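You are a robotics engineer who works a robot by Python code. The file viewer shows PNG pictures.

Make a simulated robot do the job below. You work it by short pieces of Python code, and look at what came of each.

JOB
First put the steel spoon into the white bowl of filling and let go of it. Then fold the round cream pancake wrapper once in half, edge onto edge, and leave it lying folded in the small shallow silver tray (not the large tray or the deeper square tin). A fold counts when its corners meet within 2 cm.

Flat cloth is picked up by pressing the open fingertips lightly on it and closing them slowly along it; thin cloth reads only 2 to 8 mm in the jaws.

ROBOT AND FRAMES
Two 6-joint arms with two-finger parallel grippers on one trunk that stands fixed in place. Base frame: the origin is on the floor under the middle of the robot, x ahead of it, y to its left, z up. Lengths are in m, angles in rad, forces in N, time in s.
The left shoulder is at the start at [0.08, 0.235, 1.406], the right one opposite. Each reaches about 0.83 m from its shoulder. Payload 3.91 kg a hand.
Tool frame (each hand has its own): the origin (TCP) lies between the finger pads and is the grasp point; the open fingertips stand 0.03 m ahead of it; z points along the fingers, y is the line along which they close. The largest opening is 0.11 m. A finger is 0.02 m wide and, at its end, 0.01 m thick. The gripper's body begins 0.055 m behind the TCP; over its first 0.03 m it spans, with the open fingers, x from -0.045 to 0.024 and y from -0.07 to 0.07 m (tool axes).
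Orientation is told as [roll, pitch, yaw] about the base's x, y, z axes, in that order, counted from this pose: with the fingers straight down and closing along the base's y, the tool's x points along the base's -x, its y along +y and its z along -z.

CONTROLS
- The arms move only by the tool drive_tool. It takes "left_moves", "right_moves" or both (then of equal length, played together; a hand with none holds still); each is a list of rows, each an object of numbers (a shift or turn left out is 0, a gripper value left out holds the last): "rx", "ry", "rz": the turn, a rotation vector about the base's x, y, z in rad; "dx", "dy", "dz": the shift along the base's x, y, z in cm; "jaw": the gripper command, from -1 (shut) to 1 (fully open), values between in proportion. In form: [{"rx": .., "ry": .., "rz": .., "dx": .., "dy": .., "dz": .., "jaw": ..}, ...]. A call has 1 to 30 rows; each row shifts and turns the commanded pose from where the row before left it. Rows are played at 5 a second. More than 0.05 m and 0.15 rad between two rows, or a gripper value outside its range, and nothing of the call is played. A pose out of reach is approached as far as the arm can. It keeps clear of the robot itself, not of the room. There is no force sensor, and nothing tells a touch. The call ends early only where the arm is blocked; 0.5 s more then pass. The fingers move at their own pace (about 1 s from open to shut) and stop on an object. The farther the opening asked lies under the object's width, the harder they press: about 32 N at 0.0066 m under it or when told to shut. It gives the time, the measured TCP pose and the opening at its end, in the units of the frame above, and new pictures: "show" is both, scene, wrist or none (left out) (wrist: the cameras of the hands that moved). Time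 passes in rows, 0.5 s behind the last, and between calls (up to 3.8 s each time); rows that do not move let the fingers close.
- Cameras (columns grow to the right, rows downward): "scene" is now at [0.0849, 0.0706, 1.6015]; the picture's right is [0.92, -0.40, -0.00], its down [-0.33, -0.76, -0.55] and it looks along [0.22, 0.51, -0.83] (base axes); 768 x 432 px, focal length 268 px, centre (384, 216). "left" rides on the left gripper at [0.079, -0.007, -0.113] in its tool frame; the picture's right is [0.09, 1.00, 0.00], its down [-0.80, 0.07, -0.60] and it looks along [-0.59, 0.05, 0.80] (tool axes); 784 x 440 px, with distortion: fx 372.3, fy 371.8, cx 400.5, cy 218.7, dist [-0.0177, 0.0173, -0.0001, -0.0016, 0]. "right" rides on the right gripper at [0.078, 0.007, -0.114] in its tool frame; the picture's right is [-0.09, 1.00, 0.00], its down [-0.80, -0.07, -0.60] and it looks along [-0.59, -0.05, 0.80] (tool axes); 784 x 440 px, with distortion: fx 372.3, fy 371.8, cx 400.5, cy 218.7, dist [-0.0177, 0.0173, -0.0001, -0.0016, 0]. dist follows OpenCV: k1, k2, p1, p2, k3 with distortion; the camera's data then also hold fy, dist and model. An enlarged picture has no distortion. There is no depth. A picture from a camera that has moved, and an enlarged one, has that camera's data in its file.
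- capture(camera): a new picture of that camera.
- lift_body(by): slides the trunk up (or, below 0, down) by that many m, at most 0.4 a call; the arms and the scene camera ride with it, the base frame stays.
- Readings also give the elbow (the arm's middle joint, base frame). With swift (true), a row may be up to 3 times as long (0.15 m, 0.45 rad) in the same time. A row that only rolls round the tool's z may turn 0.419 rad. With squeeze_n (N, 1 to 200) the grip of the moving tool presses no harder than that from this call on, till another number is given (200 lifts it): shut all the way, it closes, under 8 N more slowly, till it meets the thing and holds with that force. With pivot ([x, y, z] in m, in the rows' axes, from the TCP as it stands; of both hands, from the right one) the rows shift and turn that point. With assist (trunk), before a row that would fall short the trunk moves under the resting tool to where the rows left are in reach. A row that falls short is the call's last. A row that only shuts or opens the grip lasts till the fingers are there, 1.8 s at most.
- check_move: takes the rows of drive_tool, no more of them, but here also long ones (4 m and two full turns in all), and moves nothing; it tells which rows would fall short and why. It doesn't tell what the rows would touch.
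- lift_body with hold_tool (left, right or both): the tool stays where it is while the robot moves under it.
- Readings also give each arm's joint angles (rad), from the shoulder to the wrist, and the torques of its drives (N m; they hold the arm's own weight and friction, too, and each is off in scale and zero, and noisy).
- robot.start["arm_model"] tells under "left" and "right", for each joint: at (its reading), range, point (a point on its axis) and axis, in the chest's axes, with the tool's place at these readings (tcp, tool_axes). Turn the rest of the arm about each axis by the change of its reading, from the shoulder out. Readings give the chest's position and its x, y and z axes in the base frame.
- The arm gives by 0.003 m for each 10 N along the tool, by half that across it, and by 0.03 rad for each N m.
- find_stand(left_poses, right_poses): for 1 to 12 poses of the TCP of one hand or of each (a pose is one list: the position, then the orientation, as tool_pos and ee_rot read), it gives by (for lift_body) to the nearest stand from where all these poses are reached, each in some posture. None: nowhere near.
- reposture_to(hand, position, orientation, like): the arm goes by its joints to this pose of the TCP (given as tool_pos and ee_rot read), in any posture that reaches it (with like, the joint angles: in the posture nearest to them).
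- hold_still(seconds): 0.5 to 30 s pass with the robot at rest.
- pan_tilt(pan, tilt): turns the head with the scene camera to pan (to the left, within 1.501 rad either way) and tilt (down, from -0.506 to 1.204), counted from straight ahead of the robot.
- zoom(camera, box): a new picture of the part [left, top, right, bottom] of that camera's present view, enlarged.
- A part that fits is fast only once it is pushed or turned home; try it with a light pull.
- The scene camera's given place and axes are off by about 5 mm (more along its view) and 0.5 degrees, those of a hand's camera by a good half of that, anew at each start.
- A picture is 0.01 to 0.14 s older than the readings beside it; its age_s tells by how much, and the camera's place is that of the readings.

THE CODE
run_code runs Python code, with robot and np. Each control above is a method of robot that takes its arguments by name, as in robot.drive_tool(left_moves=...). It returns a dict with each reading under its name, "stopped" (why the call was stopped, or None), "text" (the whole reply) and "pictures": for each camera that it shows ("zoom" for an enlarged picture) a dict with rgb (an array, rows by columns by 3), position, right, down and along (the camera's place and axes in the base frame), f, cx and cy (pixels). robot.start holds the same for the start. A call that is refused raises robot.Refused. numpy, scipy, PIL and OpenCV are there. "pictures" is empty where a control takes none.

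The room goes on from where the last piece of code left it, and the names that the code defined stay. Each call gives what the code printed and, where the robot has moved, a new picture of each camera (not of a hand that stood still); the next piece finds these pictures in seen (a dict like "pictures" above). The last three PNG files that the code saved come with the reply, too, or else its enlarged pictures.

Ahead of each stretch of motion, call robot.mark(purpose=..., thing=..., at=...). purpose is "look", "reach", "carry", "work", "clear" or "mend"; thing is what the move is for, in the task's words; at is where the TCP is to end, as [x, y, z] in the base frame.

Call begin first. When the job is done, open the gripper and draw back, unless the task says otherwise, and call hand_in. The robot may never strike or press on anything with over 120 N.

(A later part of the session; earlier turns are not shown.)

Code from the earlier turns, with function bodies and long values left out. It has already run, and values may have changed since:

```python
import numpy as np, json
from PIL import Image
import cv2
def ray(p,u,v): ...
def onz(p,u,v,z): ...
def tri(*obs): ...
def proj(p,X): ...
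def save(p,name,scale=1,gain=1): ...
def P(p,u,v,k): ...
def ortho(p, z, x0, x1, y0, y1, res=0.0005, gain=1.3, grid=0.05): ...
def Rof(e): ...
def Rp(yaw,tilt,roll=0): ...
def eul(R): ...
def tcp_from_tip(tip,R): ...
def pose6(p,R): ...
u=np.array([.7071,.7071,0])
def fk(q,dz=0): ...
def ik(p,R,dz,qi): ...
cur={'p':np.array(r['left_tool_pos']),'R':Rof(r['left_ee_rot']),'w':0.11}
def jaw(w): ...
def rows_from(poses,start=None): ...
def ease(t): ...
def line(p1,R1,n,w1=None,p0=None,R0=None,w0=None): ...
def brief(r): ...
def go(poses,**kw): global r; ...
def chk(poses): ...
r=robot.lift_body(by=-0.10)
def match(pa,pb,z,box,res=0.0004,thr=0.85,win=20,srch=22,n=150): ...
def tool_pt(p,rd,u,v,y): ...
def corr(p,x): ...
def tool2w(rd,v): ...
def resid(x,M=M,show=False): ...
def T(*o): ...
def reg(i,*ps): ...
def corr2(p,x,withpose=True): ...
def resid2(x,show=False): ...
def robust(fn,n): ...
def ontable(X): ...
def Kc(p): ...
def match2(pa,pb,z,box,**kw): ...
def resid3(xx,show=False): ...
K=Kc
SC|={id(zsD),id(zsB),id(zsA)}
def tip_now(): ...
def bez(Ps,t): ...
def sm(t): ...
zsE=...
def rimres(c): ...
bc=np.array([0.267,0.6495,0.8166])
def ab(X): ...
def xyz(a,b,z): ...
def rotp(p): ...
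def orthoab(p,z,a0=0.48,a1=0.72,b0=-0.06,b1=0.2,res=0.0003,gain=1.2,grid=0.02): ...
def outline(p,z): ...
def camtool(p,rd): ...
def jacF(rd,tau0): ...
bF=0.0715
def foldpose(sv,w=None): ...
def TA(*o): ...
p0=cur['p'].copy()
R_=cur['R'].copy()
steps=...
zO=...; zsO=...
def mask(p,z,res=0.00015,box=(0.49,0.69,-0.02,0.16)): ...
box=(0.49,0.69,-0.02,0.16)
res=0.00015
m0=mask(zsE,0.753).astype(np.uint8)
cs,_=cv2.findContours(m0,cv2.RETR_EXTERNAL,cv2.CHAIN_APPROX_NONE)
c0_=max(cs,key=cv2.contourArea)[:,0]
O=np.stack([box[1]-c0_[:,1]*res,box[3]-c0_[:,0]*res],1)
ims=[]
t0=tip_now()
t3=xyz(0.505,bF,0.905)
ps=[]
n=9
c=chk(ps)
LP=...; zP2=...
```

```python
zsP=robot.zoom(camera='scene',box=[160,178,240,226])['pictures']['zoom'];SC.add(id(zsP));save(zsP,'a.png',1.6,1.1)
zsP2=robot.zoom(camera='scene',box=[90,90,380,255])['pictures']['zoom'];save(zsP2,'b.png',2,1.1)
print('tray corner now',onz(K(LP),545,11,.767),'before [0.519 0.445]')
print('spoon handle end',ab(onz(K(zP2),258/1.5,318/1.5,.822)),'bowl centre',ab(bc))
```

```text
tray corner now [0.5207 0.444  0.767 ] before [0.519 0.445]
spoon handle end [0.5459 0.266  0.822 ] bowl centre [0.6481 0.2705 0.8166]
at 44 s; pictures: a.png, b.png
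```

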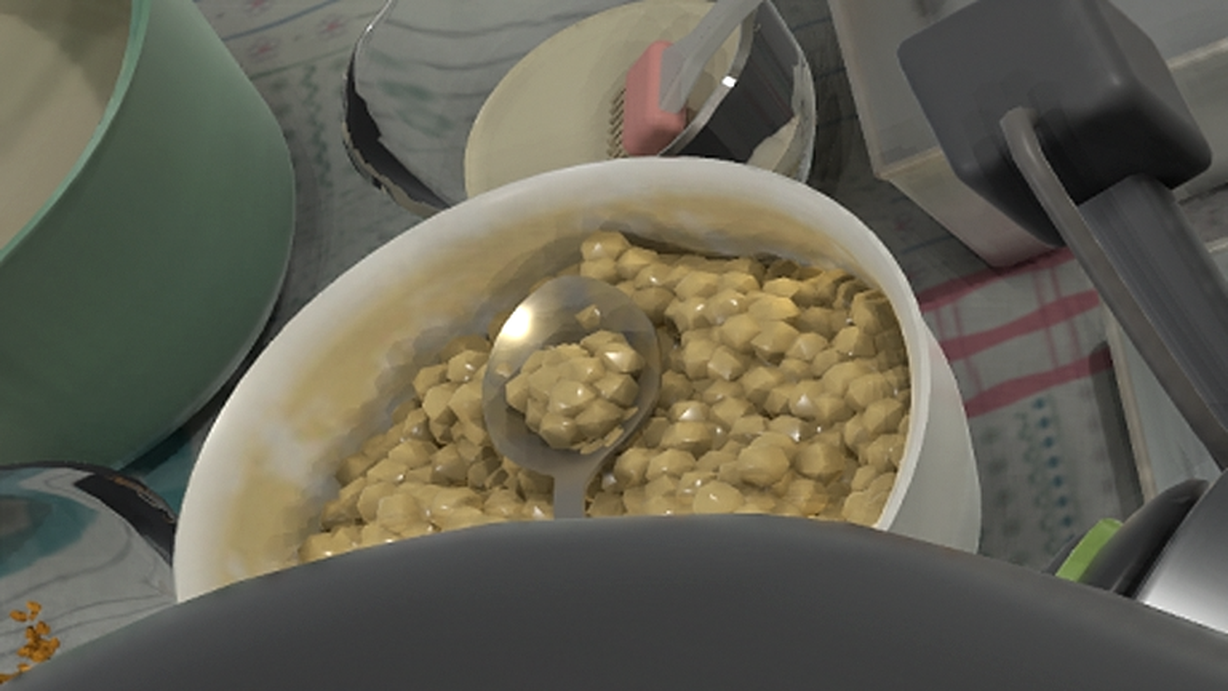

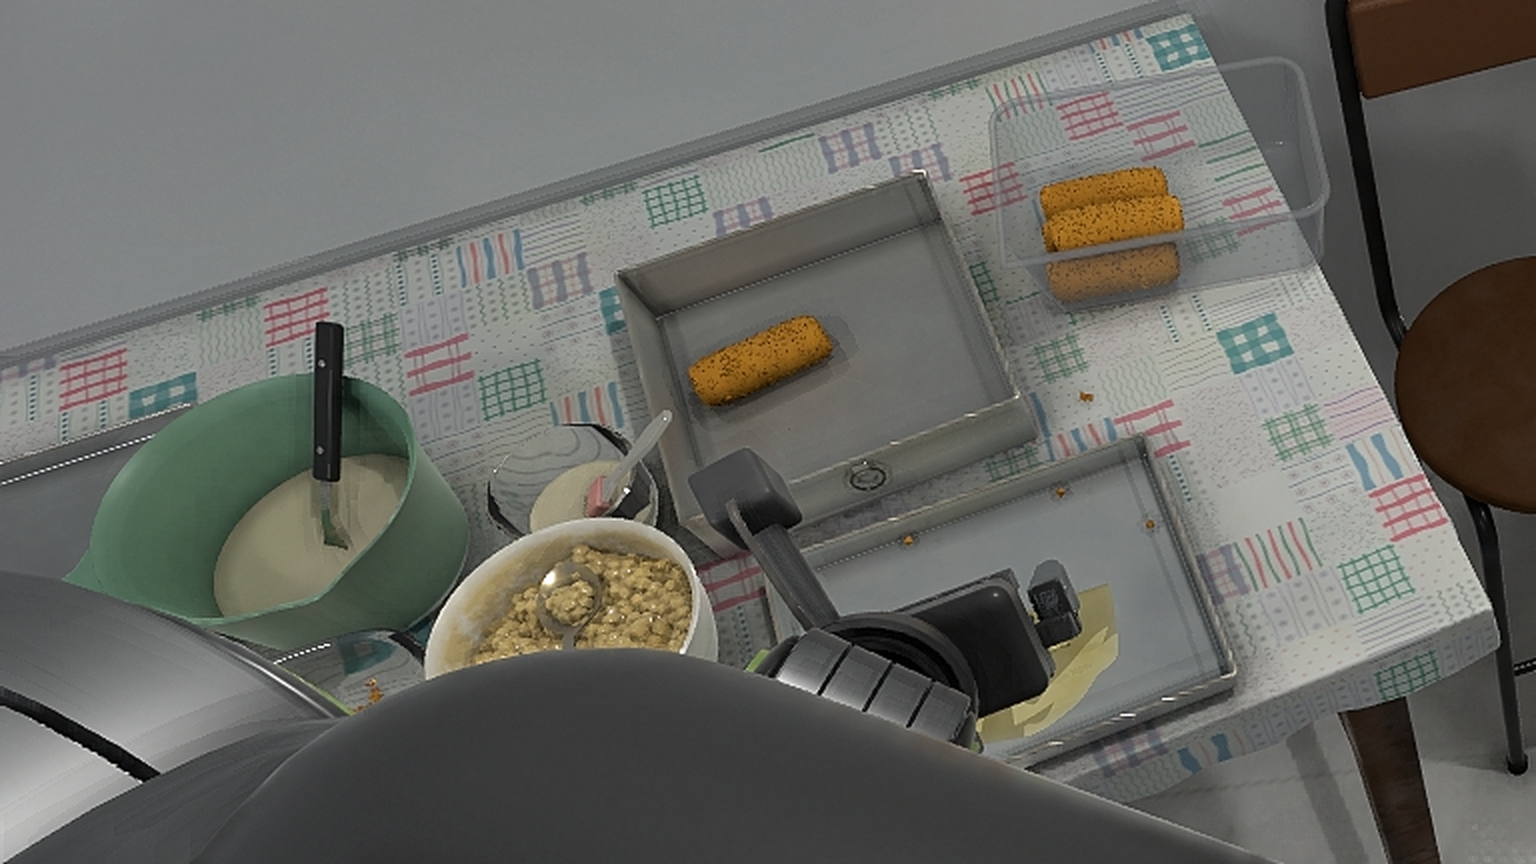

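Request:
hand_in()

```text
Handed in.
```

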